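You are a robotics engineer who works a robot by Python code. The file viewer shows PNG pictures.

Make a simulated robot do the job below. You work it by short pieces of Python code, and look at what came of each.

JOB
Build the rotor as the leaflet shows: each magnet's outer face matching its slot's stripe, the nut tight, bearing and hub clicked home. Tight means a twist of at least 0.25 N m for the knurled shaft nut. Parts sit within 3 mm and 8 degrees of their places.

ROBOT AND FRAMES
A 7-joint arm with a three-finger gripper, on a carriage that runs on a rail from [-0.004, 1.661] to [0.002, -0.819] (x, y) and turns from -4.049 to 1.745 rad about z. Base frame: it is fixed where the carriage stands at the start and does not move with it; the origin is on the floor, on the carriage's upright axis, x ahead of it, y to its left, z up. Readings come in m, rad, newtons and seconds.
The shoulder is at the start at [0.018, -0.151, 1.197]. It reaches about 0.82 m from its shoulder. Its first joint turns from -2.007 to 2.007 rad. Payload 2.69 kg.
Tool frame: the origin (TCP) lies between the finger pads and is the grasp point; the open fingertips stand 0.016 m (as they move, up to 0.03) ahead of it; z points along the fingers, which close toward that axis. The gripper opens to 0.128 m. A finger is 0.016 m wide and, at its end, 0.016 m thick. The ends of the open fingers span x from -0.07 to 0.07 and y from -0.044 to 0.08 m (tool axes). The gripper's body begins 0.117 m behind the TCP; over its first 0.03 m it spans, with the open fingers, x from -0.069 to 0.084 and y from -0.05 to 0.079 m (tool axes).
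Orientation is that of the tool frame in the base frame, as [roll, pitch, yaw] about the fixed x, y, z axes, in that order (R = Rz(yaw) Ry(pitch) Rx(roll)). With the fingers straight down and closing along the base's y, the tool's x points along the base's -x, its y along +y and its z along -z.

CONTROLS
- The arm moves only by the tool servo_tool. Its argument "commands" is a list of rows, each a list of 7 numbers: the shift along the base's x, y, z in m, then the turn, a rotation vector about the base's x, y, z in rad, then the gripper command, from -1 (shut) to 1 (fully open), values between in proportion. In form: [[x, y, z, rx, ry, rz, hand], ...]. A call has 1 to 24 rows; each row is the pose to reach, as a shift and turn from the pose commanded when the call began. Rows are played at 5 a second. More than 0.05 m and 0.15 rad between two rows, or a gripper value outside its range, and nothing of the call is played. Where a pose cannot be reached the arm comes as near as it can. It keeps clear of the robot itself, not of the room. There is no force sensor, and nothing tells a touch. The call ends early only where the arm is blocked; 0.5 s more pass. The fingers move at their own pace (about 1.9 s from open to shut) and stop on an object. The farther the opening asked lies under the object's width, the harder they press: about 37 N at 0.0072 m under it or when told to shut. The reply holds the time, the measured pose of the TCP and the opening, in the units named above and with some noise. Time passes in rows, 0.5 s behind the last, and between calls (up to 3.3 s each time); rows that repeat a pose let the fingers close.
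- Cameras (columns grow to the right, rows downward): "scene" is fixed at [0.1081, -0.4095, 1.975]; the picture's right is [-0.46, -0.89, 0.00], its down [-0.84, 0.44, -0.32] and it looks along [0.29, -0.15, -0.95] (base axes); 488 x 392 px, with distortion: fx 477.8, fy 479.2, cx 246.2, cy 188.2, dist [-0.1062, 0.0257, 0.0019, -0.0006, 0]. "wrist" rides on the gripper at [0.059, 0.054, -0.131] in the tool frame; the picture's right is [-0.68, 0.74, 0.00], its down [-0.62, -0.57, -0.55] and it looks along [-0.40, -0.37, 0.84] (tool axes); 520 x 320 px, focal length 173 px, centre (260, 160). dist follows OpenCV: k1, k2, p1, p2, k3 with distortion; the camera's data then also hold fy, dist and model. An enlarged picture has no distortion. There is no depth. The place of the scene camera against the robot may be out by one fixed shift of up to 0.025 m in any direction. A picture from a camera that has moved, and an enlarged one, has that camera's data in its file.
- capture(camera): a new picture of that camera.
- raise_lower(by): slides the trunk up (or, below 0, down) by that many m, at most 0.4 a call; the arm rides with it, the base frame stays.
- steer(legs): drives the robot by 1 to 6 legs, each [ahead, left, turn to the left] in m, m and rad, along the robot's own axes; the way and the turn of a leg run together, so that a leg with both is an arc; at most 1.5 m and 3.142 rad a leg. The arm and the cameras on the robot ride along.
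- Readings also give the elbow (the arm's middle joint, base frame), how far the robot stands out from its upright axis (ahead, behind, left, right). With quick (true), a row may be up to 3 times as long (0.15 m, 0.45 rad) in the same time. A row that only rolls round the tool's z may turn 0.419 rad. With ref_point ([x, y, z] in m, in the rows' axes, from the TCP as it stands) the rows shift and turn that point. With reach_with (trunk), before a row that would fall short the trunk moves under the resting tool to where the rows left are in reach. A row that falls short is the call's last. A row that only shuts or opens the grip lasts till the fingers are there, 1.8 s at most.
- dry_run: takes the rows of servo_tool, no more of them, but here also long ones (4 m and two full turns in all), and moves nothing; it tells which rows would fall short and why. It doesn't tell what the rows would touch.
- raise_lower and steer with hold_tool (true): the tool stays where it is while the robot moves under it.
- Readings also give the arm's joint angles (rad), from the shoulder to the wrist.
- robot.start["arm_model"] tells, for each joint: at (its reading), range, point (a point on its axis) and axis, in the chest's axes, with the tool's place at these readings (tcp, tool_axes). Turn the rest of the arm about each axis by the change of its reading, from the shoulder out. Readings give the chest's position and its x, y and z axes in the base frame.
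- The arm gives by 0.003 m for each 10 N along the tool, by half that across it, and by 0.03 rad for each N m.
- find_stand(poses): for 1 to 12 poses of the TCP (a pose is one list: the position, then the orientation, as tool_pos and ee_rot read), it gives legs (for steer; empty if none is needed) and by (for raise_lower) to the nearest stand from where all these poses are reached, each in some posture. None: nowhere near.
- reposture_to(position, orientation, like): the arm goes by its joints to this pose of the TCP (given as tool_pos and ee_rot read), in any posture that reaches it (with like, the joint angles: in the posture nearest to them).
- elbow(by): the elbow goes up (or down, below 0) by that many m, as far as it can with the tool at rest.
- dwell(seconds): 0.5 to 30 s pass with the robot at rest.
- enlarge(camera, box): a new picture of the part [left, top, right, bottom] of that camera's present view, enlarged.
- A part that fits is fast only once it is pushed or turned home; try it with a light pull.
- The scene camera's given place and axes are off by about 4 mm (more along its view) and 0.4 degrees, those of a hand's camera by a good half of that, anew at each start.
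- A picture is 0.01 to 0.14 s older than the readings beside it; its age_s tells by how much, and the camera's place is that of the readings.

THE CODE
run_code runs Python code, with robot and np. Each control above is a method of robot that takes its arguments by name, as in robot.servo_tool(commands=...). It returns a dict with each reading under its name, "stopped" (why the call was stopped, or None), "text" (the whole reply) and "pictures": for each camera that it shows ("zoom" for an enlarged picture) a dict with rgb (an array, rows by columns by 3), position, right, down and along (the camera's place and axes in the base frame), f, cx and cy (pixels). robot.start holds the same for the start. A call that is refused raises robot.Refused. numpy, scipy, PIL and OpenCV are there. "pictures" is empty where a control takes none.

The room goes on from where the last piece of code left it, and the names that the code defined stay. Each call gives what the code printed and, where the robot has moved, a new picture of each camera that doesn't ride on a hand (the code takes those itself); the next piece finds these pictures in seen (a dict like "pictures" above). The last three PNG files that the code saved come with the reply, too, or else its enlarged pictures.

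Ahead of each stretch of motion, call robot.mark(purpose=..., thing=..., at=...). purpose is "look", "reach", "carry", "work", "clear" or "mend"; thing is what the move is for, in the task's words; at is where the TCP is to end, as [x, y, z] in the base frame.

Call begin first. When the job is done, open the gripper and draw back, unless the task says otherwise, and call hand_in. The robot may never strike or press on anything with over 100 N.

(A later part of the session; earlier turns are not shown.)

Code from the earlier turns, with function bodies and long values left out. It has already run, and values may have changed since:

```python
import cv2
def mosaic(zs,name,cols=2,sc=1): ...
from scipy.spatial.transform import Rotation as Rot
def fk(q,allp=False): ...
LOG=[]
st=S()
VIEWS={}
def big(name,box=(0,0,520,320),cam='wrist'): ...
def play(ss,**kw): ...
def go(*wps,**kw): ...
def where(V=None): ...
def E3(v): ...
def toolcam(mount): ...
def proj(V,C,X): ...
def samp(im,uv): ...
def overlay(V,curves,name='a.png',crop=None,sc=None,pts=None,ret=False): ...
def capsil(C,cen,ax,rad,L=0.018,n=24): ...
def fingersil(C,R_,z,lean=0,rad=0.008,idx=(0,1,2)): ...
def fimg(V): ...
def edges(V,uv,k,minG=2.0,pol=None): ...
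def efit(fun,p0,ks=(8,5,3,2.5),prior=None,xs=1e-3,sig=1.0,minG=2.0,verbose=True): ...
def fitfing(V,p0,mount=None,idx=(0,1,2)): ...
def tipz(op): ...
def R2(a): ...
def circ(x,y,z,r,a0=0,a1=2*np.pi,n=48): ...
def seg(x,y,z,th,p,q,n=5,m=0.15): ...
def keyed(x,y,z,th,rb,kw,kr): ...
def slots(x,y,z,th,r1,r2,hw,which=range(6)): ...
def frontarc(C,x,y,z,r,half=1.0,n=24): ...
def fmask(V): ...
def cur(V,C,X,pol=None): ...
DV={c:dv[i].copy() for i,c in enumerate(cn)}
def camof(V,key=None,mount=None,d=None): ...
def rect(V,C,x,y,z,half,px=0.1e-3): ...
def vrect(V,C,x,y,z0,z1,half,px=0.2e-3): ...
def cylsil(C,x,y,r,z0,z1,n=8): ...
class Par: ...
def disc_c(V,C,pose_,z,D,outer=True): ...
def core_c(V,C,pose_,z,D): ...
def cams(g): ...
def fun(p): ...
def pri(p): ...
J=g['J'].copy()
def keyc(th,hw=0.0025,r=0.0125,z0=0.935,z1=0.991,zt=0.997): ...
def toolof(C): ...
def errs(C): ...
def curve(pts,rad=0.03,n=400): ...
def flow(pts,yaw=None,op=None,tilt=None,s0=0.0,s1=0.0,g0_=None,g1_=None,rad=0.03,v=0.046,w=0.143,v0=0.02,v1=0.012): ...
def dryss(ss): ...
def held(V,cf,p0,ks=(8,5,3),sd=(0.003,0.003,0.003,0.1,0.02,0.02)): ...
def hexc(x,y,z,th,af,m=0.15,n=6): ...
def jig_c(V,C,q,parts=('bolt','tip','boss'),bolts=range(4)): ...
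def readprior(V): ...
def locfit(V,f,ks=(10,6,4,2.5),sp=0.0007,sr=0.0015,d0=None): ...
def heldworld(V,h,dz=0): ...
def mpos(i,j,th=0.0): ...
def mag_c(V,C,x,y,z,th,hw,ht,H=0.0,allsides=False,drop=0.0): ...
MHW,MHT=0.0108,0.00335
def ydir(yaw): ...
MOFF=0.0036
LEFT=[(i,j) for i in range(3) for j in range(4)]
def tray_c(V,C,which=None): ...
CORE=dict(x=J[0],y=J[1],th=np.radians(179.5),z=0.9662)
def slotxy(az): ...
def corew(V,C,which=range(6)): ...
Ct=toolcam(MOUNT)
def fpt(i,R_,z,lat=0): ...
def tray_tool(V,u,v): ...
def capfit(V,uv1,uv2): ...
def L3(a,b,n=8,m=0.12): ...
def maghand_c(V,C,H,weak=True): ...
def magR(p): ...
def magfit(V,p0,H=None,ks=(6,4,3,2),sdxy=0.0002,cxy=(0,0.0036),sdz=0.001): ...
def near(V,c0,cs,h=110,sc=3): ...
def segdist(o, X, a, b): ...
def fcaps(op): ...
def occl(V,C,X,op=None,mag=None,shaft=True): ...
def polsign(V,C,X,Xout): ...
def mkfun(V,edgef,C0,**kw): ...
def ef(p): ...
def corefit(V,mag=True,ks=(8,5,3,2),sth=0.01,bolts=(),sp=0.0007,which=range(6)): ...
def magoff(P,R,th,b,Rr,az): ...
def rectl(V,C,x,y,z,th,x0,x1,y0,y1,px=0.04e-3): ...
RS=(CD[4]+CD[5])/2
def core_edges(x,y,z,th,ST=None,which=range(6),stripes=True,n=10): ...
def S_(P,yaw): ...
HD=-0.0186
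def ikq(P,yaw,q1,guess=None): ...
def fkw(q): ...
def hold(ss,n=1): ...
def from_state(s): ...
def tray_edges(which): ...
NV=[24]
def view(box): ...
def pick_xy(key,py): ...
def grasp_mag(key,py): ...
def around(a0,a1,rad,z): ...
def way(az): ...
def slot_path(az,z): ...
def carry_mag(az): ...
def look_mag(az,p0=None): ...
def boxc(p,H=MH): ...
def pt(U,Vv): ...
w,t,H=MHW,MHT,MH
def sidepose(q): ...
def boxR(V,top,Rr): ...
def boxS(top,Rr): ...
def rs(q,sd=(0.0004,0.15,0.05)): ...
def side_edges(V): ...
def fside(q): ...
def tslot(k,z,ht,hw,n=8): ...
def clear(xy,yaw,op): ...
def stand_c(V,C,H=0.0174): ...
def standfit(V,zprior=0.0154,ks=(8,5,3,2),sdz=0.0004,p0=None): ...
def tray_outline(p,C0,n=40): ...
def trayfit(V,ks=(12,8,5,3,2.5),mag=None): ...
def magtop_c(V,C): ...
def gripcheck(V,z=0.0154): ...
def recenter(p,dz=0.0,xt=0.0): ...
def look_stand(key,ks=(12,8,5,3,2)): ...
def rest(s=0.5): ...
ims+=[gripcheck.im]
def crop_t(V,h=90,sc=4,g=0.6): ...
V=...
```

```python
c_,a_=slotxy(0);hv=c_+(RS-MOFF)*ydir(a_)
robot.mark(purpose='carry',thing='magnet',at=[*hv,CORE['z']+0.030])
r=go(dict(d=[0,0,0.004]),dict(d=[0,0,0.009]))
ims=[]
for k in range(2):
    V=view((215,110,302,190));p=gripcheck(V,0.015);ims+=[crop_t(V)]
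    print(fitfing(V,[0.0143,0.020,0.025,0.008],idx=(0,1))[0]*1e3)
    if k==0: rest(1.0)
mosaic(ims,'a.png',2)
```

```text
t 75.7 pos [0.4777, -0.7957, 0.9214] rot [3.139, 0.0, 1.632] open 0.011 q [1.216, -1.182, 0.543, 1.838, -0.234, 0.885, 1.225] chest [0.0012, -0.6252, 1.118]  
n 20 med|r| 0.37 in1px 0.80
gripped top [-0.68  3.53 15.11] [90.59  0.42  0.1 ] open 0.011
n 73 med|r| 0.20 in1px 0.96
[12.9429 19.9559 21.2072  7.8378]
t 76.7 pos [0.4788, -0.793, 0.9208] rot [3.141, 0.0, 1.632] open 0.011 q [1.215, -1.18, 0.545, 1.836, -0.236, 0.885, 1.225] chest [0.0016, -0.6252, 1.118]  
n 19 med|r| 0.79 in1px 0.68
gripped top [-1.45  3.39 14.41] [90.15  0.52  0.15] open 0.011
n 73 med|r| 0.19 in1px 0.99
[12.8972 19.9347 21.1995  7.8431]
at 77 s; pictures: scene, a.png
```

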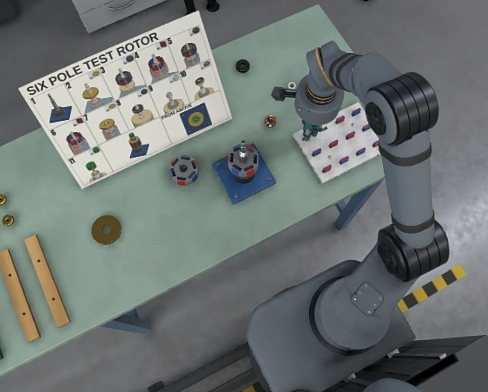

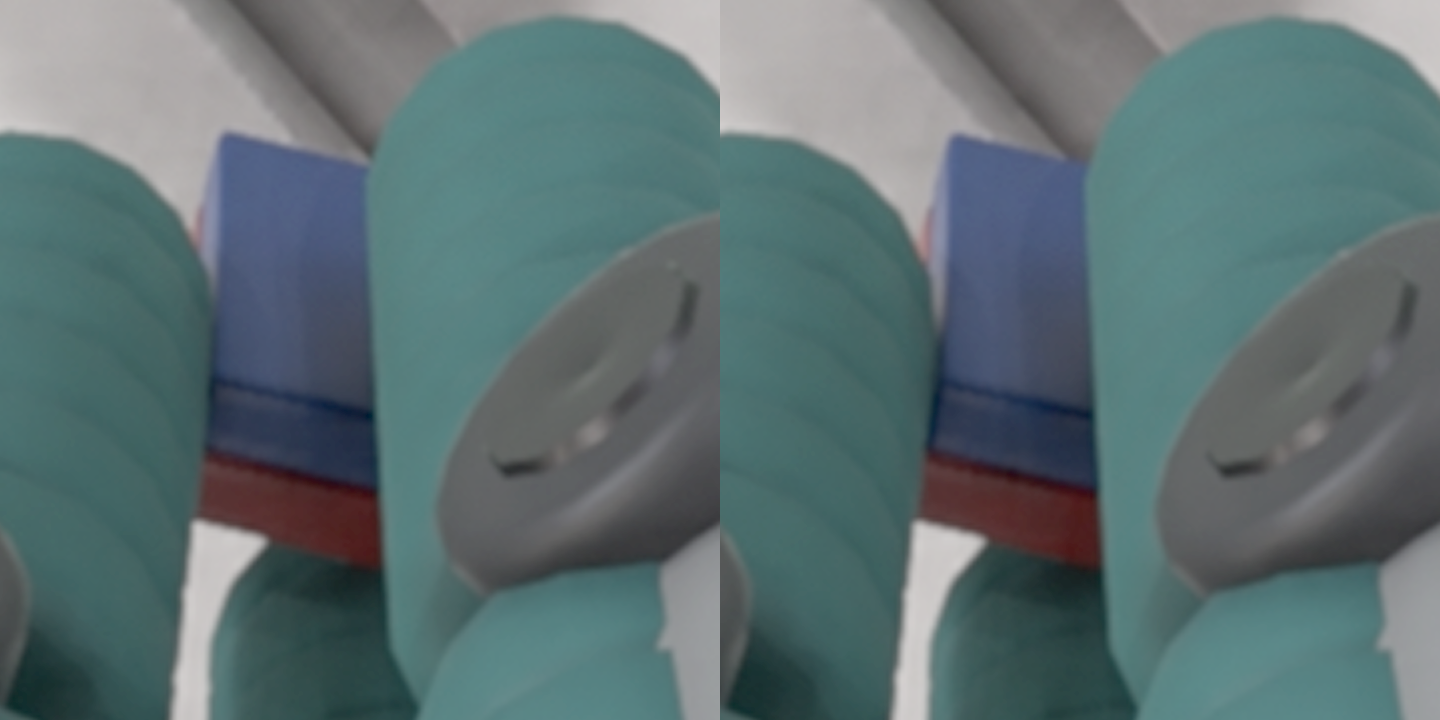

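```python
LEFT=[k for k in LEFT if k not in((2,0),(2,1))];EMPTY=[(2,0),(2,1)]
Vm=VIEWS['v%d'%NV[0]]
def pinch13(q):
    """q: shift along width, top above pad centre, roll, shift along normal, normal azimuth-60, pitch"""
    return sidepose(q)
def side_edges(): return [L3((t,w,-H),(t,w-0.0055,-H),8),L3((t,w,-0.003),(t,w,-H),12),L3((0,w,0),(0,w-0.0065,0),8),L3((t,w,0),(t,w-0.0055,0),6),L3((-t,w-0.0005,0),(-t,w-0.007,0),8)]
def sidefit(V,q0,extra=None,ks=(8,5,3,2)):
    def f(q):
        top,Rr=sidepose(q);o=[(V,proj(V,Ct,X@Rr.T+top)) for X in side_edges()]
        return o+([] if extra is None else extra(top,Rr))
    q=efit(f,q0,ks=ks,prior=lambda q:np.r_[(q[3]-0.0064*np.sin(q[4]))/0.00015,q[4]/0.08,q[5]/0.01,q[2]/0.1],minG=0.8)
    top,Rr=sidepose(q);print('s,h,n mm',(q[[0,1,3]]*1e3).round(2),'roll,az,pitch',np.degrees(q[[2,4,5]]).round(2),'sd',(efit.sd*1e3).round(2),'bottom',((top-Rr[:,2]*H)*1e3).round(2));sidefit.cs=f(q);return q,top,Rr
q3,topS,RrS=sidefit(Vm,np.array([-0.0006,0.0058,0.02,-0.0002,-0.03,0]))
Vg_=dict(Vm);Vg_['rgb']=(255*(Vm['rgb']/255.)**0.6).astype(np.uint8)
mosaic([near(Vg_,proj(Vm,Ct,[0,0,0.025])[0],[c[1] for c in sidefit.cs],h=90,sc=3.8)],'a.png',1)
# clearance of the fingers from the shaft for a magnet pose
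def shaft_dist(X):
    r_=np.hypot(X[:,0]-J[0],X[:,1]-J[1]);z=X[:,2];d=np.full(len(X),1.)
    for z0,z1,rr in [(0.93,0.9965,0.00997),(0.9965,1.012,0.008),(1.012,1.036,0.006),(1.036,1.0556,0.005)]:
        d=np.minimum(d,np.hypot(np.maximum(r_-rr,0),np.maximum(np.maximum(z0-z,z-z1),0)))
    k=np.abs(X-[J[0]-0.011,J[1],0.9635])-[0.0015,0.0025,0.0335]
    return np.minimum(d,np.linalg.norm(np.maximum(k,0),axis=1))
def finger_pts(op):
    R_=op/2+0.0075;zt=0.0223-0.068+np.sqrt(0.068**2-(R_-0.031)**2);P_=[];rad=[];nm=[]
    for i in range(3):
        P=lambda dr,dz,l=0:fpt(i,R_+dr,zt+dz,l)
        for name,a,b_,r_ in [('tip',P(0.0003,0),P(0.001,-0.028),0.008),('knuckle',P(0.0072,-0.0368,-0.003),P(0.0072,-0.0368,0.003),0.0080),('mid',P(0.0015,-0.043),P(0.002,-0.073),0.0085),('back',P(0.0072,-0.0368),P(0.0078,-0.0785),0.0075),('prox',P(0.007,-0.0785),fpt(i,0.036,-0.125),0.0095)]:
            for s_ in np.linspace(0,1,12): P_.append(a+(b_-a)*s_);rad.append(r_);nm.append('%s%d'%(name,i+1))
    return np.array(P_),np.array(rad),np.array(nm)
def magpose(az,beta,depth,c=None,core=None):
    """world pose of the magnet (bottom centre, axes) leaning outward by beta, its middle of the lower face 'depth' under the core's top"""
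    core=core or CORE;a=np.radians(az+np.degrees(core['th'])-180);n=np.array([np.cos(a),np.sin(a),0]);wd=np.array([-n[1],n[0],0]);b_=np.radians(beta)
    Rw=np.array([n*np.cos(b_)-np.array([0,0,1.])*np.sin(b_),wd,n*np.sin(b_)+np.array([0,0,1.])*np.cos(b_)]).T
    rad=RS-0.5*max(depth+MHT*np.sin(b_),0)*np.tan(b_)
    return np.r_[core['x'],core['y'],core['z']-depth]+n*rad,Rw
def toolfor(bw,Rw,b,Rr):
    R=Rw@Rr.T;return bw-R@b,R
def clearance(P,R,op,zc):
    X,rad,nm=finger_pts(op);X=X@R.T+P;d=shaft_dist(X)-rad;i=d.argmin()
    return round(d[i]*1e3,2),str(nm[i]),'above core',round((X[:,2]-rad).min()*1e3-zc*1e3,1)
bS=topS-RrS[:,2]*H
for beta in (8,10,12):
    for dep in (-0.002,0.003,0.0045):
        P,R=toolfor(*magpose(0,beta,dep),bS,RrS);print(beta,dep,clearance(P,R,0.011,CORE['z']),clearance(P,R,0.014,CORE['z']))
```

```text
n 42 med|r| 0.20 in1px 0.98
s,h,n mm [-0.24  5.03 -0.28] roll,az,pitch [ 0.62 -2.26  0.93] sd [ 0.18  0.72 11.49  0.2  23.15  4.5 ] bottom [-5.19  2.31 39.86]
8 -0.002 (np.float64(0.51), 'tip3', 'above core', np.float64(12.4)) (np.float64(-0.82), 'tip3', 'above core', np.float64(11.8))
8 0.003 (np.float64(0.27), 'tip3', 'above core', np.float64(7.4)) (np.float64(-1.07), 'tip3', 'above core', np.float64(6.8))
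8 0.0045 (np.float64(0.16), 'tip3', 'above core', np.float64(5.9)) (np.float64(-1.17), 'tip3', 'above core', np.float64(5.3))
10 -0.002 (np.float64(1.26), 'tip3', 'above core', np.float64(11.9)) (np.float64(-0.09), 'tip3', 'above core', np.float64(11.3))
10 0.003 (np.float64(0.94), 'tip3', 'above core', np.float64(6.9)) (np.float64(-0.4), 'tip3', 'above core', np.float64(6.3))
10 0.0045 (np.float64(0.81), 'tip3', 'above core', np.float64(5.4)) (np.float64(-0.53), 'tip3', 'above core', np.float64(4.8))
12 -0.002 (np.float64(2.01), 'tip3', 'above core', np.float64(11.3)) (np.float64(0.66), 'tip3', 'above core', np.float64(10.7))
12 0.003 (np.float64(1.62), 'tip3', 'above core', np.float64(6.3)) (np.float64(0.27), 'tip3', 'above core', np.float64(5.7))
12 0.0045 (np.float64(1.46), 'tip3', 'above core', np.float64(4.8)) (np.float64(0.11), 'tip3', 'above core', np.float64(4.2))
at 77 s; pictures: a.png
```

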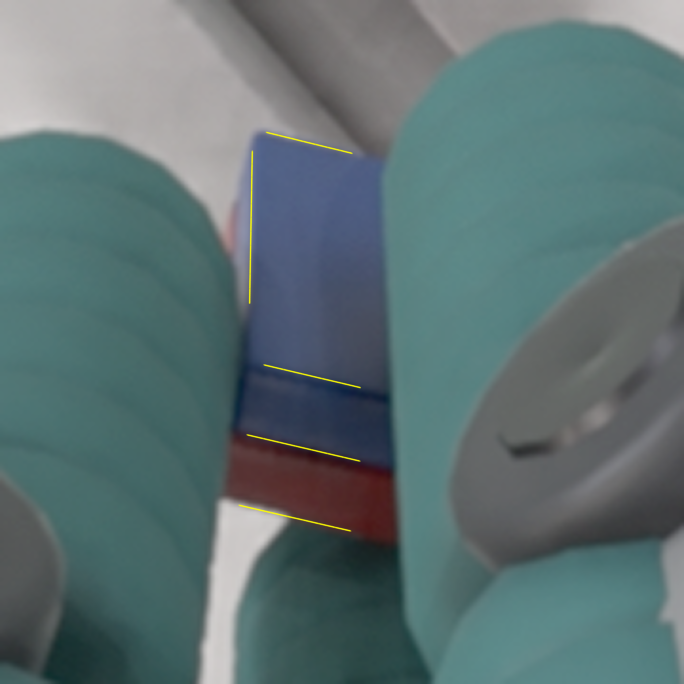

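```python
def decomp(R,yaw_near):
    z=R[:,2];ax=np.cross([0,0,-1.],z);s=np.linalg.norm(ax);tilt=ax/s*np.arcsin(s) if s>1e-9 else np.zeros(3)
    y=(E3(-tilt)@R)[:,1];yaw=np.degrees(np.arctan2(y[1],y[0]));return yaw+360*round((yaw_near-yaw)/360),tilt
az=0;BETA=11
RrS0=sidepose(np.r_[q3[:5],0])[1];RrS=RrS0;bS=topS-RrS[:,2]*H
bw,Rw=magpose(az,BETA,-0.0045);Ph,Rh_=toolfor(bw+np.r_[0.0012*ydir(az),0],Rw,bS,RrS);yawT,tiltT=decomp(Rh_,az-30);print(Ph,yawT,np.degrees(tiltT))
robot.mark(purpose='carry',thing='magnet',at=(Ph-[0,0,0.008]).tolist())
zc=CORE['z']
ss=flow([st.P+[0,0,0.04]]+slot_path(az,zc+0.068)+[Ph+np.r_[0.004*ydir(az),0.010],Ph],yaw=yawT,tilt=tiltT,s0=0.02,s1=0.03,v0=0.012,v1=0.003,rad=0.025,v=0.04)
dryss(ss);r=play(ss);rest()
V=view((200,95,310,195));Sx=big('sx',(200,110,290,200),'scene')
P,R,th,e=corefit(V,mag=False)
Csx=camof(Sx);Sg=dict(Sx);Sg['rgb']=(255*(Sx['rgb']/255.)**0.7).astype(np.uint8)
overlay(V,corefit.cs+[proj(V,Ct,X@RrS.T+topS) for X in side_edges()],'a.png')
overlay(Sg,boxS(topS,RrS)+[proj(Sx,Csx,c[0]) for c in core_edges(CORE['x'],CORE['y'],CORE['z'],th)],'b.png',crop=(150,120,400,370),sc=4)
```

```text
[ 0.5072 -0.602   1.0097] -33.04855978953668 [-0.4597 11.0076  0.    ]
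t 78.9 pos [0.5071, -0.6031, 1.0106] rot [-2.979, 0.114, 1.001] open 0.011 q [0.693, -1.037, 0.527, 1.461, -0.422, 1.606, 1.977] chest [0.0017, -0.6257, 1.115]  
t 79.4 pos [0.5071, -0.6032, 1.0109] rot [-2.98, 0.113, 1.004] open 0.011 q [0.693, -1.037, 0.525, 1.461, -0.422, 1.606, 1.976] chest [0.0016, -0.6257, 1.115]  
n 39 med|r| 0.10 in1px 1.00
vs readings [-0.4   0.05 -0.07 -0.09 -0.    0.03] sd [0.34 0.11 0.47] core az 179.05 TCP-cmd [-0.8  -1.95  0.76] [0.03 0.29 0.05]
a.png crop [0, 0, 659, 600] sc 1.833
b.png crop [150, 120, 400, 370] sc 4
at 79 s; pictures: scene, a.png, b.png
```

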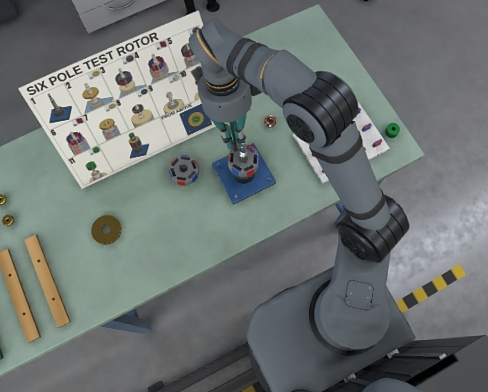

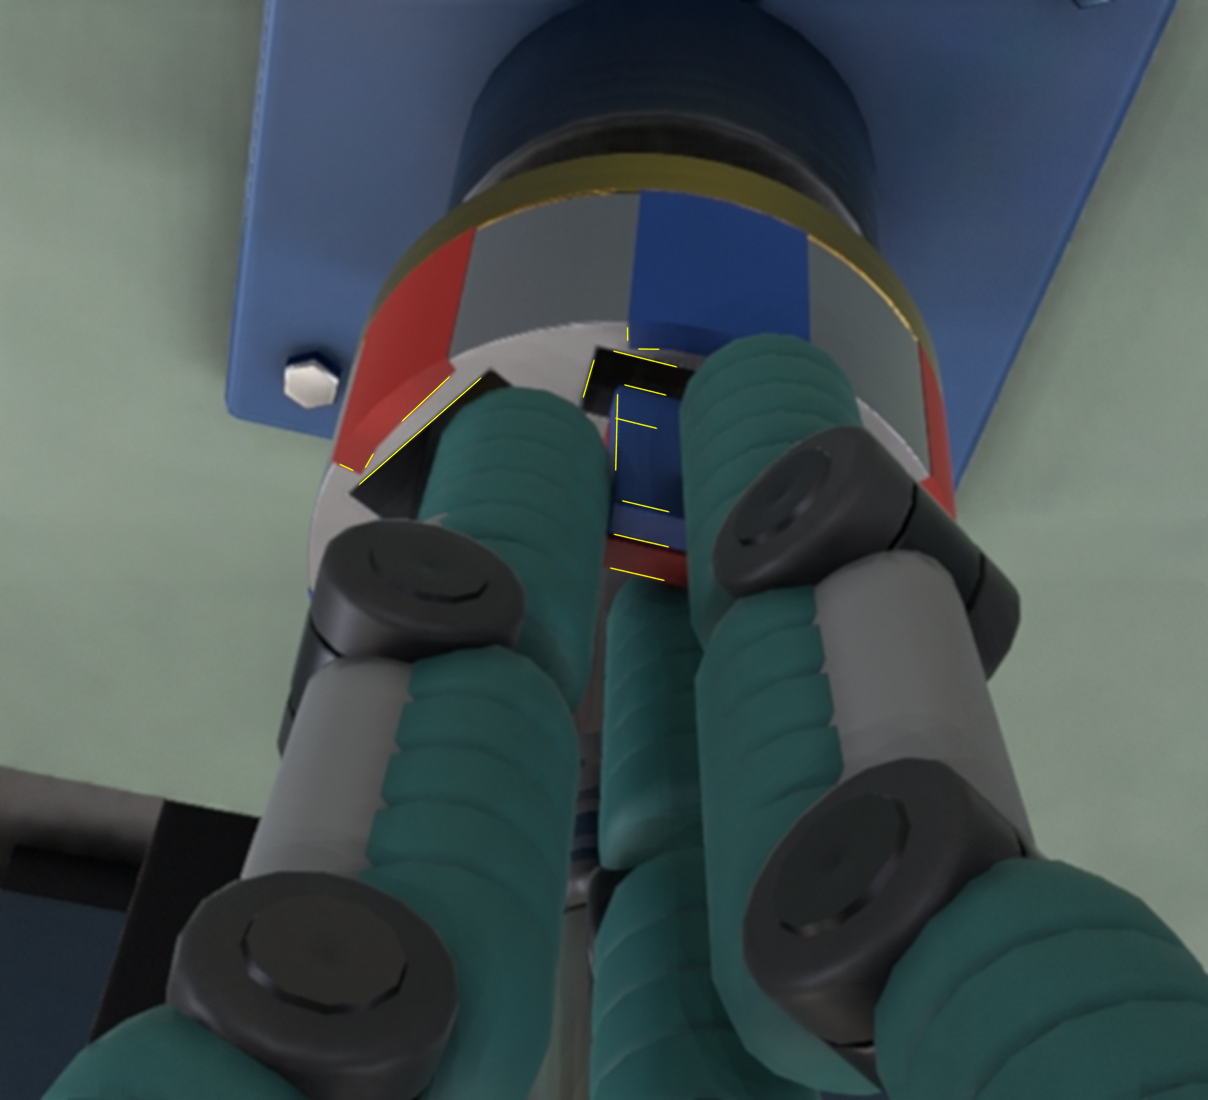

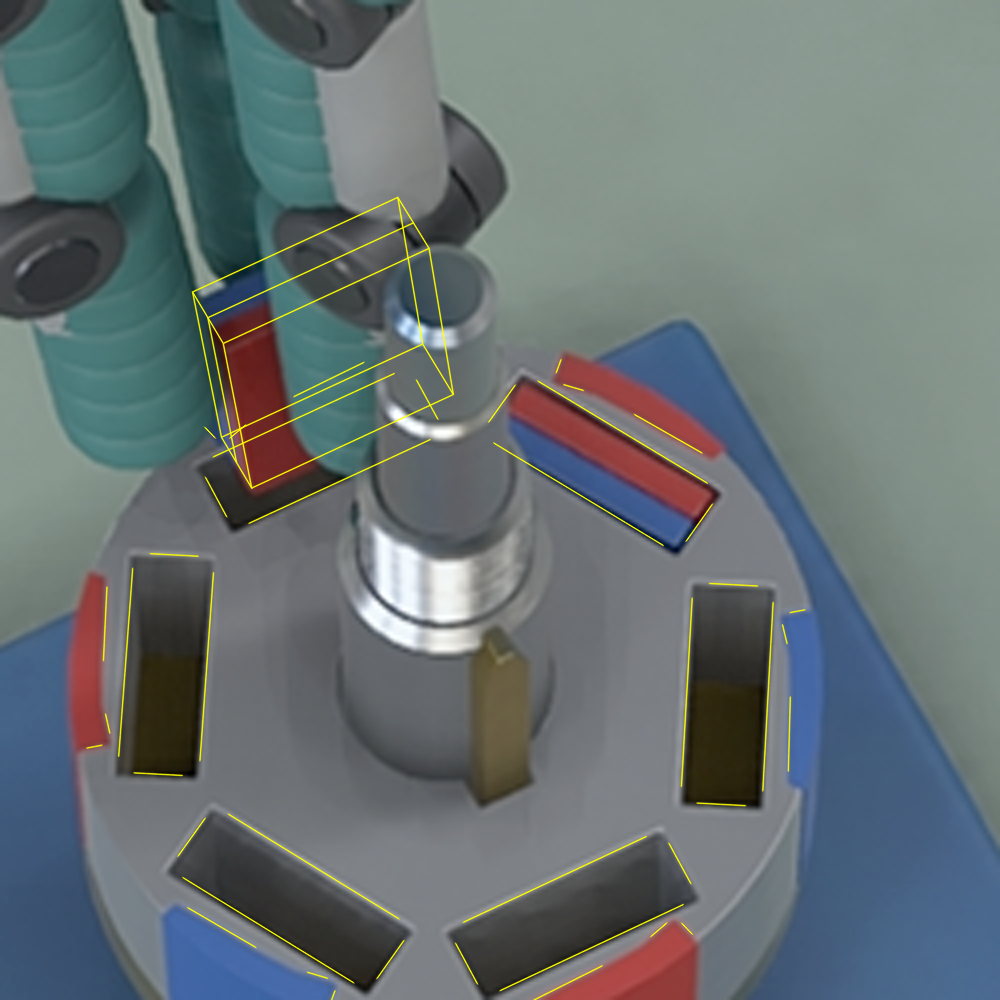

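```python
def side_stripes(C0,x,y,z,th,two=False):
    o=[];rr=0.03592;da=np.radians(15.0)
    for i in range(6):
        col=np.array([1,-0.5,-0.5]) if i%2==0 else np.array([-0.7,-0.3,1.]);col=col/np.linalg.norm(col)
        for s_ in (1,-1):
            a=th+i*np.pi/3+s_*da;u_=np.array([np.cos(a),np.sin(a)]);a0=CORE['th']+i*np.pi/3+s_*da;u0=np.array([np.cos(a0),np.sin(a0)])
            v=C0[0]-np.r_[np.array([x,y])+rr*u0,z];v/=np.linalg.norm(v)
            if v[:2]@u0>0.2:
                p=np.array([x,y])+rr*u_;ai=a-s_*0.08
                o.append((L3((*p,z),(*p,z-0.025),8,0.1),np.r_[x+rr*np.cos(ai),y+rr*np.sin(ai),z-0.0125],col))
    return o
def core_all(C0,dth):
    return core_edges(CORE['x'],CORE['y'],CORE['z'],CORE['th']+dth)+side_stripes(C0,CORE['x'],CORE['y'],CORE['z'],CORE['th']+dth)
def boxhit(o,X,top,Rw,m=0.0003):
    """True where the sight line o->X passes through the magnet (world pose)"""
    ol=Rw.T@(o-top);Xl=(X-top)@Rw;d=Xl-ol;lo=np.array([-t,-w,-H])-m;hi=np.array([t,w,0])+m
    with np.errstate(divide='ignore',invalid='ignore'):
        t1=(lo-ol)/d;t2=(hi-ol)/d
    tn=np.minimum(t1,t2).max(1);tf=np.maximum(t1,t2).min(1);return (tn<tf)&(tn<1)
def mag_edges(cl):
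    """edges of the magnet seen from cl (in its own frame): outline and colour border; (points, kind)"""
    o=[];vis={('x',1):cl[0]>t,('x',-1):cl[0]<-t,('y',1):cl[1]>w,('y',-1):cl[1]<-w,('z',1):True,('z',-1):False}
    for sx in (1,-1):
        for sy in (1,-1):
            if vis['x',sx]!=vis['y',sy]: o.append(L3((sx*t,sy*w,0),(sx*t,sy*w,-H),14,0.05))
        for sz,z in ((1,0),(-1,-H)):
            if vis['x',sx]!=vis['z',sz]: o.append(L3((sx*t,-w,z),(sx*t,w,z),18,0.04))
    for sy in (1,-1):
        for sz,z in ((1,0),(-1,-H)):
            if vis['y',sy]!=vis['z',sz]: o.append(L3((-t,sy*w,z),(t,sy*w,z),6,0.14))
        if vis['y',sy] and abs(cl[1])>w+0.01: o.append(L3((0,sy*w,0),(0,sy*w,-H),14,0.05))
    o.append(L3((0,-w,0),(0,w,0),18,0.04));return o
def occ_caps(C,X,P,R,op,shrink=0.0):
    ok=np.ones(len(X),bool)
    for a,b_,r_ in fcaps(op): ok&=segdist(C[0],X,P+R@a,P+R@b_)>r_-shrink
    zb=X[:,2].max()+0.004
    for z0,z1,r_ in [(zb,0.99,0.0115),(max(zb,1.0),1.008,0.009),(max(zb,1.01),1.052,0.007)]:
        if z1>z0: ok&=segdist(C[0],X,np.r_[J,z0],np.r_[J,z1])>r_
    ok&=segdist(C[0],X,P+R@np.array([0,0,-0.175]),P+R@np.array([0,0,-0.26]))>0.068
    return ok
def jointfit(V,Sx,posef,q0,qprior,ks=(7,4,3,2),inslot=False):
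    m0=readprior(V);C0=camof(V,d=m0);P0,R0=toolof(C0);op=V['log']['opening'];top0,Rr0=posef(q0);tw0,Rw0=P0+R0@top0,R0@Rr0
    cams=[(V,C0)]+([(Sx,camof(Sx,d=DV['s']))] if Sx is not None else []);meta=[]
    for VV,C in cams:
        E=core_all(C,0);mk=[occ_caps(C,X,P0,R0,op)&~boxhit(C[0],X,tw0,Rw0,0.0012) for X,_,_ in E];pol=[polsign(VV,C,X,Xo)*c for X,Xo,c in E]
        ME=mag_edges(Rw0.T@(C[0]-tw0));mm=[occ_caps(C,X@Rw0.T+tw0,P0,R0,op,0.0003)&((X@Rw0.T+tw0)[:,2]>CORE['z']+(0.001 if inslot else -0.01)) for X in ME]
        meta.append((mk,pol,ME,mm))
    nq=len(q0)
    def f(p):
        C=camof(V,d=p[:6]);P,R=toolof(C);top,Rr=posef(p[10:]);tw,Rw=P+R@top,R@Rr;o=[]
        for (VV,Cn),(mk,pol,ME,mm) in zip(cams,meta):
            Cc=C if VV is V else camof(Sx,d=DV['s']+np.r_[0,0,0,p[7:10]])
            o+=[(VV,proj(VV,Cc,e_[0]),m_,pl) for e_,m_,pl in zip(core_all(Cn,p[6]),mk,pol) if m_.any()]
            o+=[(VV,proj(VV,Cc,X@Rw.T+tw),m_) for X,m_ in zip(ME,mm) if m_.any()]
        return o
    p0=np.r_[m0,0,0,0,0,q0]
    p=efit(f,p0,ks=ks,prior=lambda p:np.r_[(p[:10]-p0[:10])/np.r_[[0.0008]*3,[0.0015]*3,0.01,[0.0006]*3],qprior(p[10:])],minG=1.0)
    DV[V['name']]=p[:6];P,R=toolof(camof(V));top,Rr=posef(p[10:]);e=(P-V['Pcmd'],Rot.from_matrix(R@V['Rcmd'].T).as_rotvec())
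    print('vs read',((p[:6]-m0)*1e3).round(2),'core az %.2f'%np.degrees(CORE['th']+p[6]),'TCP-cmd',(e[0]*1e3).round(2),np.degrees(e[1]).round(2),'scene',(p[7:10]*1e3).round(2))
    print('  q mm',(p[10:][[0,1,3]]*1e3).round(2),'deg',np.degrees(p[10:][[2,4,5]]).round(2),'sd',(efit.sd[10:]*1e3).round(2))
    cs=f(p);jointfit.w=[c[1][c[2]] for c in cs if c[0] is V and c[2].sum()>1];jointfit.s=[c[1][c[2]] for c in cs if c[0] is not V and c[2].sum()>1]
    return p[10:],P,R,CORE['th']+p[6],top,Rr
def slotoff(az,P,R,th,top,Rr):
    a=az+np.degrees(th)-180;n=np.r_[ydir(a),0];wd=np.r_[ydir(a+90),0];Rw=R@Rr;bw=P+R@top-Rw[:,2]*H
    d=bw-np.r_[CORE['x'],CORE['y'],CORE['z']]-RS*n
    da=np.degrees(np.arctan2(Rw[:,0]@wd,Rw[:,0]@n));be=np.degrees(np.arcsin(Rw[:,2]@n));ro=np.degrees(np.arcsin(Rw[:,2]@wd))
    print('bottom: radial %.2f tang %.2f gap %.2f | dyaw %.2f lean %.2f roll %.2f'%(d@n*1e3,d@wd*1e3,d[2]*1e3,da,be,ro),'clear',clearance(P,R,LOG[-1]['opening'],CORE['z']))
    return d,n,wd,bw,Rw
def gam(V,g=0.7):
    W=dict(V);W['rgb']=(255*(V['rgb']/255.)**g).astype(np.uint8);return W
def pics(V,Sx,bw,name='a.png'):
    ims=[near(gam(V),proj(V,camof(V),bw+[0,0,0.005])[0],jointfit.w,h=150,sc=2.4)]
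    if Sx is not None: ims.append(near(gam(Sx),proj(Sx,camof(Sx,d=DV['s']),bw)[0],jointfit.s,h=75,sc=4.8))
    ims=[cv2.copyMakeBorder(i[:720,:720],0,720-min(720,i.shape[0]),0,720-min(720,i.shape[1]),0) for i in ims];mosaic(ims,name,len(ims))
qp13=lambda q:np.r_[(q[3]-0.0064*np.sin(q[4]))/0.00015,(q[4]+0.03)/0.04,q[5]/0.01,q[2]/0.05,(q[1]-0.005)/0.0005]
q4,P,R,th,top,Rr=jointfit(V,Sx,sidepose,q3,qp13);d,n,wd,bw,Rw=slotoff(az,P,R,th,top,Rr);pics(V,Sx,bw)
```

```text
n 370 med|r| 0.19 in1px 0.97
vs read [-0.8   0.04 -0.6   0.07  0.06  0.07] core az 179.11 TCP-cmd [-1.2  -1.95  0.22] [0.04 0.29 0.06] scene [-0.16 -0.1  -0.06]
  q mm [-0.68  4.9  -0.28] deg [ 1.78 -2.28  0.02] sd [ 0.31  0.25 18.57  0.1  12.91  4.62]
bottom: radial -0.27 tang -1.96 gap 4.66 | dyaw 0.13 lean 11.31 roll -1.17 clear (np.float64(1.68), 'tip3', 'above core', np.float64(14.1))
at 79 s; pictures: a.png
```

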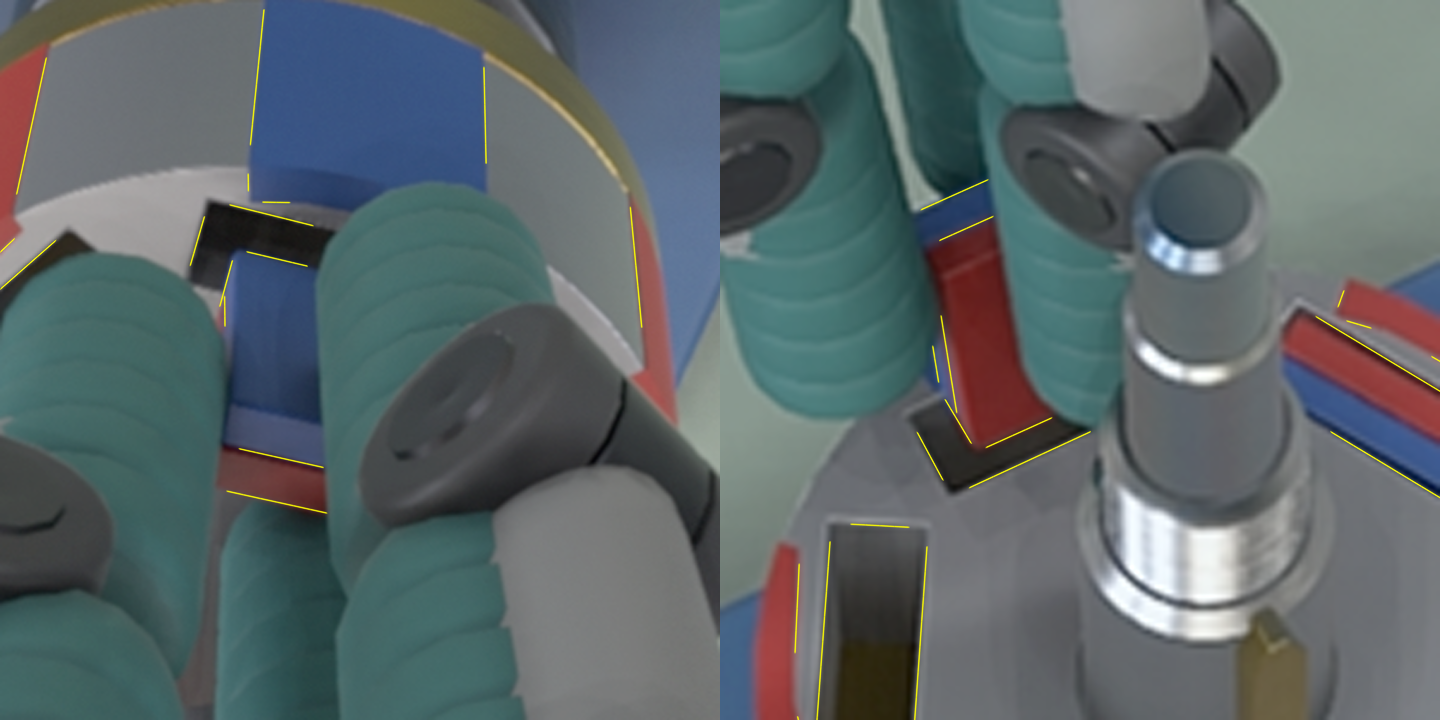

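```python
def look_pinch(az,posef,q,qp,scene=True,inslot=False):
    V=view((205,100,305,192));Sx=big('sx',(205,125,286,190),'scene') if scene else None
    q,P,R,th,top,Rr=jointfit(V,Sx,posef,q,qp,inslot=inslot);d,n,wd,bw,Rw=slotoff(az,P,R,th,top,Rr);pics(V,Sx,bw)
    look_pinch.last=(V,Sx,P,R,th,top,Rr,Rw);return q,d,n,wd
r=go(dict(d=[-d[0],-d[1],0.0018-d[2]],n=2));rest()
q4,d,n,wd=look_pinch(az,sidepose,q4,qp13)
```

```text
t 80.0 pos [0.5078, -0.5996, 1.0083] rot [-2.98, 0.113, 1.004] open 0.011 q [0.686, -1.035, 0.534, 1.454, -0.421, 1.602, 1.983] chest [0.0017, -0.6257, 1.115]  
t 80.5 pos [0.5077, -0.5999, 1.0083] rot [-2.98, 0.113, 1.004] open 0.011 q [0.688, -1.035, 0.534, 1.456, -0.421, 1.602, 1.983] chest [0.0017, -0.6257, 1.115]  
n 337 med|r| 0.20 in1px 0.96
vs read [ 0.07  0.06 -0.28 -0.03 -0.12  0.09] core az 179.08 TCP-cmd [ 0.24 -0.63  0.85] [-0.    0.27  0.05] scene [-0.14  0.01 -0.08]
  q mm [-0.38  5.13 -0.29] deg [ 0.43 -2.35  0.18] sd [ 0.1   0.25  6.69  0.1  12.77  5.18]
bottom: radial 1.41 tang 1.17 gap 2.65 | dyaw 0.20 lean 11.45 roll 0.22 clear (np.float64(3.25), 'tip3', 'above core', np.float64(11.9))
at 81 s; pictures: scene, a.png
```

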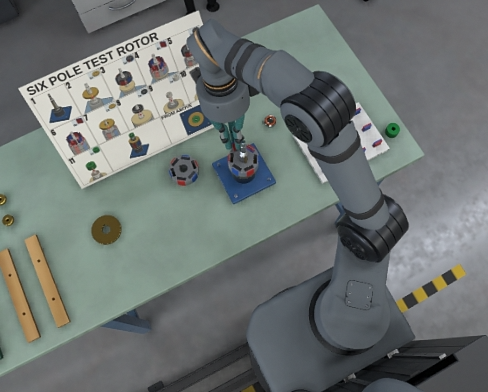

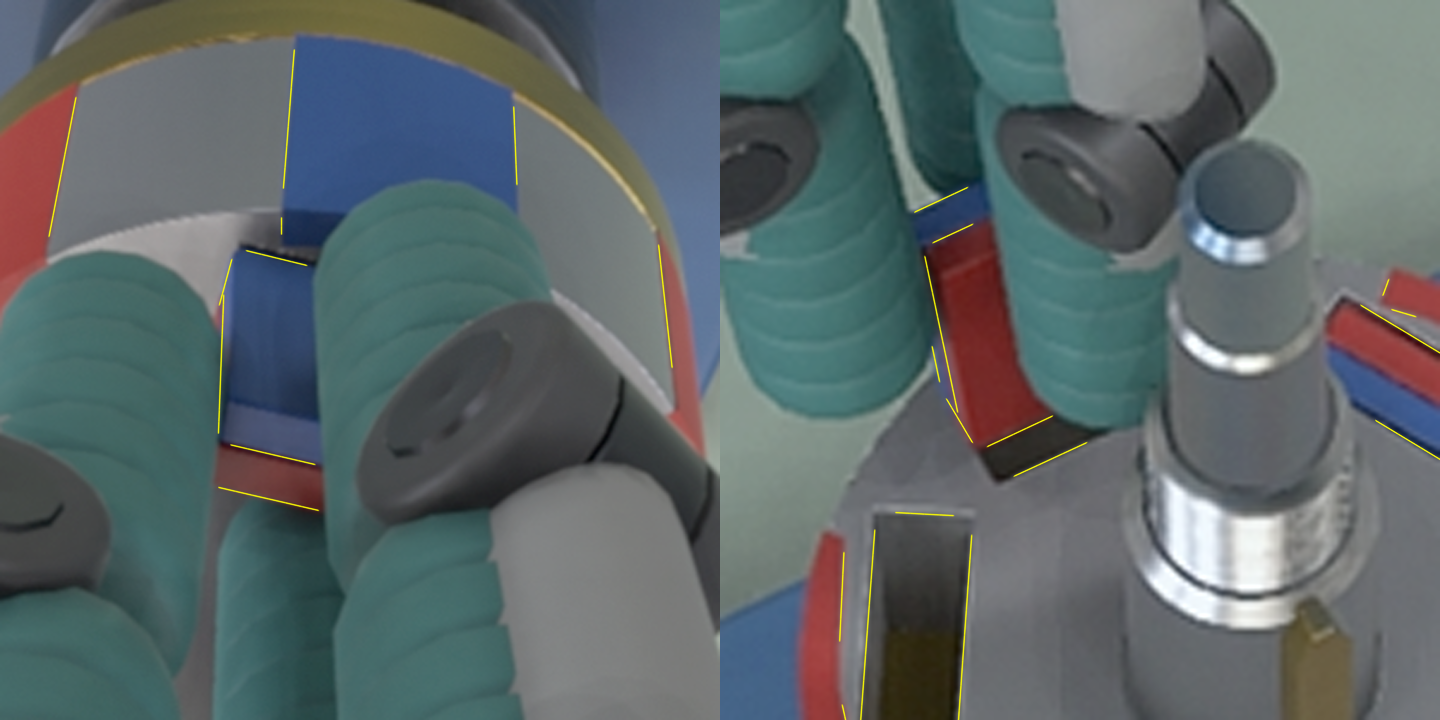

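```python
r=go(dict(d=[-d[0],-d[1],0.0018-d[2]],n=3));rest()
q4,d,n,wd=look_pinch(az,sidepose,q4,qp13)
```

```text
t 81.5 pos [0.5061, -0.6013, 1.0057] rot [-2.979, 0.114, 1.004] open 0.011 q [0.696, -1.045, 0.531, 1.471, -0.414, 1.587, 1.99] chest [0.0018, -0.6258, 1.115]  
t 82.0 pos [0.5061, -0.6008, 1.0061] rot [-2.98, 0.115, 1.004] open 0.0107 q [0.695, -1.045, 0.531, 1.47, -0.414, 1.587, 1.99] chest [0.0017, -0.6257, 1.115]  
n 331 med|r| 0.19 in1px 0.96
vs read [ 0.07 -0.52 -0.87 -0.21 -0.01  0.03] core az 179.12 TCP-cmd [-0.88 -0.31 -0.39] [-0.01  0.35  0.11] scene [-0.16  0.01 -0.06]
  q mm [-0.75  4.81 -0.27] deg [ 3.14 -2.12  0.11] sd [ 0.46  0.3  24.42  0.11 13.73  4.76]
bottom: radial -1.18 tang 0.84 gap 0.28 | dyaw 0.01 lean 11.44 roll -2.47 clear (np.float64(0.82), 'tip3', 'above core', np.float64(9.8))
at 82 s; pictures: scene, a.png
```

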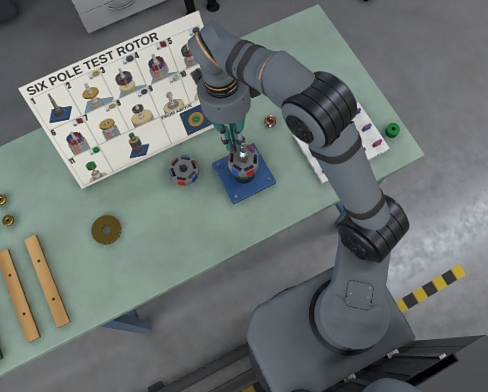

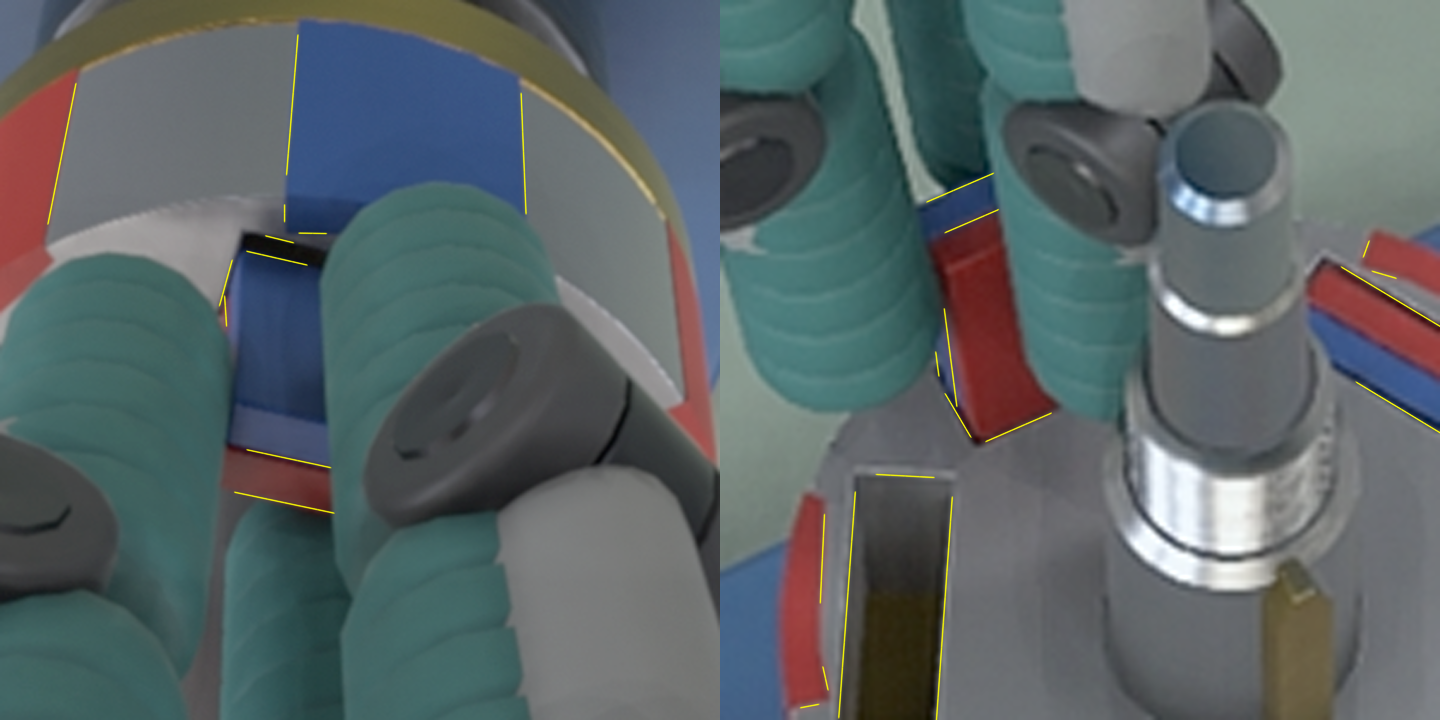

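```python
def jac(q):
    a0,b0=fk(q);Jm=np.zeros((6,7))
    for i in range(7):
        dq=q.copy();dq[i]+=1e-6;a,b=fk(dq);Jm[:3,i]=(a-a0)/1e-6;Jm[3:,i]=Rot.from_matrix(b@b0.T).as_rotvec()/1e-6
    Rh=Rot.from_euler('z',HD).as_matrix();return np.r_[Rh@Jm[:3],Rh@Jm[3:]]
prev=None
for n_,V_ in VIEWS.items():
    if n_ in DV and V_.get('cam')=='wrist' and V_['log'] is not None and n_[1:].isdigit() and int(n_[1:])>=4:
        P_,R_=toolof(camof(V_));q_=np.array(V_['log']['joint angles']);Jm=jac(q_)
        e_=np.r_[P_-V_['Pcmd'],Rot.from_matrix(R_@V_['Rcmd'].T).as_rotvec()]
        je=np.linalg.solve(Jm[:,1:],e_)
        dq=np.zeros(7) if prev is None else q_-prev
        dc=np.zeros(6) if prev is None else np.linalg.solve(Jm[:,1:],np.r_[V_['Pcmd']-pP,Rot.from_matrix(V_['Rcmd']@pR.T).as_rotvec()])
        print(n_,V_['log']['time'],'e',(e_[:3]*1e3).round(1),'je(2..7) mrad',(je*1e3).round(1),'dq1',round(dq[0]*1e3),'dcmd',(dc*1e3).round(0))
        prev=q_;pP=V_['Pcmd'];pR=V_['Rcmd']
print(Jm.round(2))
```

```text
v4 15.4 e [ 0.8 -0.8 -0.7] je(2..7) mrad [-0.3  4.1 -4.7 -5.9  2.3  0.1] dq1 0 dcmd [0. 0. 0. 0. 0. 0.]
v5 16.5 e [ 1.  -0.5  0.8] je(2..7) mrad [ 0.8  2.1 -8.7 -5.2 10.1 -5.4] dq1 -15 dcmd [ -1.  48.  32.  28. -95.  30.]
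v6 17.4 e [ 1.5 -0.2  0.4] je(2..7) mrad [-0.5  1.9 -6.1 -5.1  3.2  0. ] dq1 -2 dcmd [ 0.  3.  4.  3. -9.  2.]
v7 22.5 e [-0.9 -1.1 -0.4] je(2..7) mrad [-0.2  2.6 -1.3 -6.6  5.8  2.4] dq1 825 dcmd [  909.  -368.  -461.  -425.  1045. -4251.]
v8 23.6 e [-1.8 -1.4  0.8] je(2..7) mrad [ 0.9 -1.  -2.4 -8.7 11.9  3. ] dq1 -15 dcmd [  -5.   60.  152.   88. -261.   94.]
v9 25.3 e [-1.4 -1.2  1.1] je(2..7) mrad [ 5.2 -5.6  1.3 -1.5  6.5 -9.1] dq1 -2 dcmd [   5.   50.   88.   61. -174.   37.]
v10 26.7 e [-1.1 -0.8  1.8] je(2..7) mrad [ -1.3  -3.7  -5.  -11.   16.1   2.8] dq1 -14 dcmd [   1.  133.  107.   81. -284.   79.]
v11 29.7 e [-1.   0.5 -1.6] je(2..7) mrad [ -3.3   4.1   5.6   2.4 -10.4   7.7] dq1 -545 dcmd [-549.  -50.  343.   88. -343.  640.]
v12 31.4 e [-1.1  0.2 -2. ] je(2..7) mrad [ 0.4  8.   3.2  6.8 -9.2 -0.1] dq1 -54 dcmd [   2.  110.   27.   46. -160.   33.]
v13 35.8 e [-0.7  1.4 -1. ] je(2..7) mrad [-2.  -0.3  4.6  2.8 -2.6 -0.8] dq1 -33 dcmd [ 245.  221. -967. -328.  937. 1180.]
v14 37.5 e [-0.   1.3  0.8] je(2..7) mrad [ -1.2   5.8 -12.1  -2.6  18.9 -11.7] dq1 -16 dcmd [   4.   42.   82.   50. -154.   49.]
v15 38.9 e [-0.1  1.2  1.5] je(2..7) mrad [-0.9 -0.8 -6.4 -0.2 13.5 -2.3] dq1 -92 dcmd [  -1.   77.   98.   63. -214.   68.]
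v16 42.7 e [-0.1  1.   0.3] je(2..7) mrad [-2.7  0.6 -2.5 -3.7  7.   1.9] dq1 316 dcmd [ 357.  449. -653.  -70.  252.  314.]
v17 44.3 e [ 0.2 -0.8  0.2] je(2..7) mrad [ 1.1  4.1 -9.6 -3.5 10.6 -5.1] dq1 -12 dcmd [  2.  52.  21.  25. -87.  24.]
v18 47.3 e [ 1.6 -2.2 -2. ] je(2..7) mrad [  4.1  12.9 -11.4  -1.1   2.   -8.6] dq1 -301 dcmd [-449. -307.   16. -114.  360. 1384.]
v19 47.8 e [ 0.4 -1.6 -0.8] je(2..7) mrad [ 3.8  5.  -4.  -0.3 -0.2 -7.7] dq1 -7 dcmd [-4. -6. 13.  3. -8.  7.]
v20 48.8 e [ 0.7 -1.8 -0.9] je(2..7) mrad [ 4.4  7.2 -6.9 -0.2  2.2 -9.9] dq1 0 dcmd [-0.  0. -0.  0.  0.  0.]
v21 49.4 e [ 0.6 -1.7 -1.4] je(2..7) mrad [ 4.2  8.  -6.2  0.1  1.  -4.3] dq1 0 dcmd [ 1.  6. -2.  2. -5.  5.]
v22 50.7 e [ 0.1 -1.5 -1. ] je(2..7) mrad [ 3.1  4.1 -2.1 -0.6 -1.3 -1.7] dq1 -94 dcmd [  0.  16.  26.  17. -51.  17.]
v23 51.5 e [-0.1 -1.2 -1.1] je(2..7) mrad [ 2.5  3.7 -0.8 -0.5 -2.3 -0.8] dq1 2 dcmd [-0.  0. -0.  0.  0.  0.]
v25 58.0 e [ 0.1 -0.1  0.2] je(2..7) mrad [-0.5  4.6 -9.9 -5.3 13.4 -4. ] dq1 2222 dcmd [  566.   224.   -94.    35.  -160. -1570.]
v26 58.0 e [ 0.1 -0.1  0.2] je(2..7) mrad [-0.5  4.6 -9.9 -5.3 13.4 -4. ] dq1 0 dcmd [-0.  0. -0.  0.  0.  0.]
v27 62.8 e [ 2.3 -0.8  0.1] je(2..7) mrad [  2.    7.8 -13.   -6.7   8.8  -2.3] dq1 -391 dcmd [-583.  251. -766. -214.  637.  381.]
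v28 62.8 e [ 2.4 -0.8  0.1] je(2..7) mrad [  2.    7.9 -13.2  -6.7   9.   -2.4] dq1 0 dcmd [-0.  0. -0.  0.  0.  0.]
v29 65.2 e [ 0.3 -0.  -2.1] je(2..7) mrad [  4.1   7.2  -2.7   8.7  -2.4 -10.8] dq1 331 dcmd [ 492.  189.  138.  114. -388.  234.]
v30 66.4 e [-0.3  0.1 -0.3] je(2..7) mrad [  3.9   0.4   0.7   8.   -0.2 -11.3] dq1 6 dcmd [  1.  19.  10.  10. -35.   9.]
v32 68.7 e [ 0.3  0.7 -0.5] je(2..7) mrad [-0.2  1.1  0.5  4.6 -2.8 -6.5] dq1 7 dcmd [  17.   -9.   21.    6.  -12. -650.]
v34 70.7 e [ 0.1  0.8 -0.1] je(2..7) mrad [-3.6  0.7 -0.8 -2.7  0.4  7.4] dq1 43 dcmd [ 0. -0.  1.  0. -1. 28.]
v35 71.1 e [-0.6  1.4 -0.2] je(2..7) mrad [-4.9 -1.4  4.  -1.2 -3.2 12. ] dq1 0 dcmd [  4.   0.  -1.   0.   0. -88.]
v36 71.6 e [-0.7  1.1 -0.2] je(2..7) mrad [-3.9 -1.3  3.9 -1.2 -2.7  7.6] dq1 0 dcmd [-0.  0. -0.  0.  0.  0.]
v37 72.7 e [-0.6  0.3 -0.2] je(2..7) mrad [-2.  -0.9  2.8 -2.  -1.6  9.1] dq1 0 dcmd [ 2.  2. -5. -1.  3. -6.]
v43 79.4 e [-1.2 -2.   0.2] je(2..7) mrad [ 5.  -1.7  3.2 -0.8  4.5 -8.2] dq1 -532 dcmd [ -352.   388. -1084.  -274.  1092.   533.]
v44 80.5 e [ 0.2 -0.6  0.8] je(2..7) mrad [ 2.6  4.  -9.7 -4.8 13.5 -8.7] dq1 -5 dcmd [ -4.   6.   2.   5. -10.   8.]
v45 82.0 e [-0.9 -0.3 -0.4] je(2..7) mrad [ 1.   3.2 -2.5 -1.6  6.9 -6. ] dq1 7 dcmd [  2.  -5.  13.   4. -10.   2.]
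[[ 0.03  0.13 -0.1  -0.32 -0.08 -0.23  0.  ]
 [-0.44 -0.33 -0.04 -0.11  0.26  0.04 -0.  ]
 [ 0.    0.   -0.35 -0.17  0.01  0.05 -0.  ]
 [-0.   -0.   -0.33 -0.33  0.86  0.03 -0.2 ]
 [-0.   -0.    0.95  0.95  0.3   0.85 -0.01]
 [-1.   -1.    0.   -0.   -0.42 -0.53 -0.98]]
at 82 s; pictures: none, as the robot has not moved
```

```python
def qp_tight(q0): return lambda q:np.r_[(q[3]-0.0064*np.sin(q[4]))/0.00015,(q[4]-q0[4])/0.01,q[5]/0.005,(q[2]-q0[2])/0.01,(q[1]-q0[1])/0.0002,(q[0]-q0[0])/0.0002]
qh=np.array([-0.00035,0.00508,0.009,-0.00028,-0.04,0.0])
V,Sx=look_pinch.last[:2]
q4,P,R,th,top,Rr=jointfit(V,Sx,sidepose,qh,qp_tight(qh));d,n,wd,bw,Rw=slotoff(az,P,R,th,top,Rr)
r=go(dict(d=[-0.8*d[0],-0.9*d[1],0.0],n=2));rest()
q4,d,n,wd=look_pinch(az,sidepose,qh,qp_tight(qh))
```

```text
n 331 med|r| 0.18 in1px 0.98
vs read [ 0.12 -0.53 -0.8  -0.17 -0.04 -0.04] core az 179.09 TCP-cmd [-0.83 -0.32 -0.32] [-0.01  0.35  0.11] scene [-0.16  0.01 -0.05]
  q mm [-0.38  5.06 -0.29] deg [ 0.46 -2.32  0.08] sd [0.13 0.16 7.44 0.09 7.73 3.48]
bottom: radial -1.10 tang 0.29 gap 0.58 | dyaw 0.23 lean 11.43 roll 0.21 clear (np.float64(0.87), 'tip3', 'above core', np.float64(9.9))
t 82.8 pos [0.5063, -0.602, 1.0055] rot [-2.979, 0.116, 1.004] open 0.0106 q [0.695, -1.04, 0.534, 1.466, -0.414, 1.587, 1.986] chest [0.0017, -0.6257, 1.115]  
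t 83.3 pos [0.5062, -0.6019, 1.0056] rot [-2.98, 0.114, 1.005] open 0.0106 q [0.695, -1.042, 0.534, 1.466, -0.414, 1.587, 1.986] chest [0.0017, -0.6257, 1.115]  
n 335 med|r| 0.19 in1px 0.98
vs read [ 0.02 -0.02 -0.37 -0.11 -0.15 -0.03] core az 179.09 TCP-cmd [-0.48 -0.78 -0.92] [-0.01  0.3   0.08] scene [-0.15  0.01 -0.06]
  q mm [-0.31  5.05 -0.24] deg [ 0.75 -2.27 -0.08] sd [0.14 0.16 7.48 0.09 7.67 3.52]
bottom: radial 0.26 tang -0.26 gap -0.07 | dyaw 0.15 lean 11.22 roll -0.09 clear (np.float64(2.17), 'tip3', 'above core', np.float64(9.3))
at 83 s; pictures: scene, a.png
```

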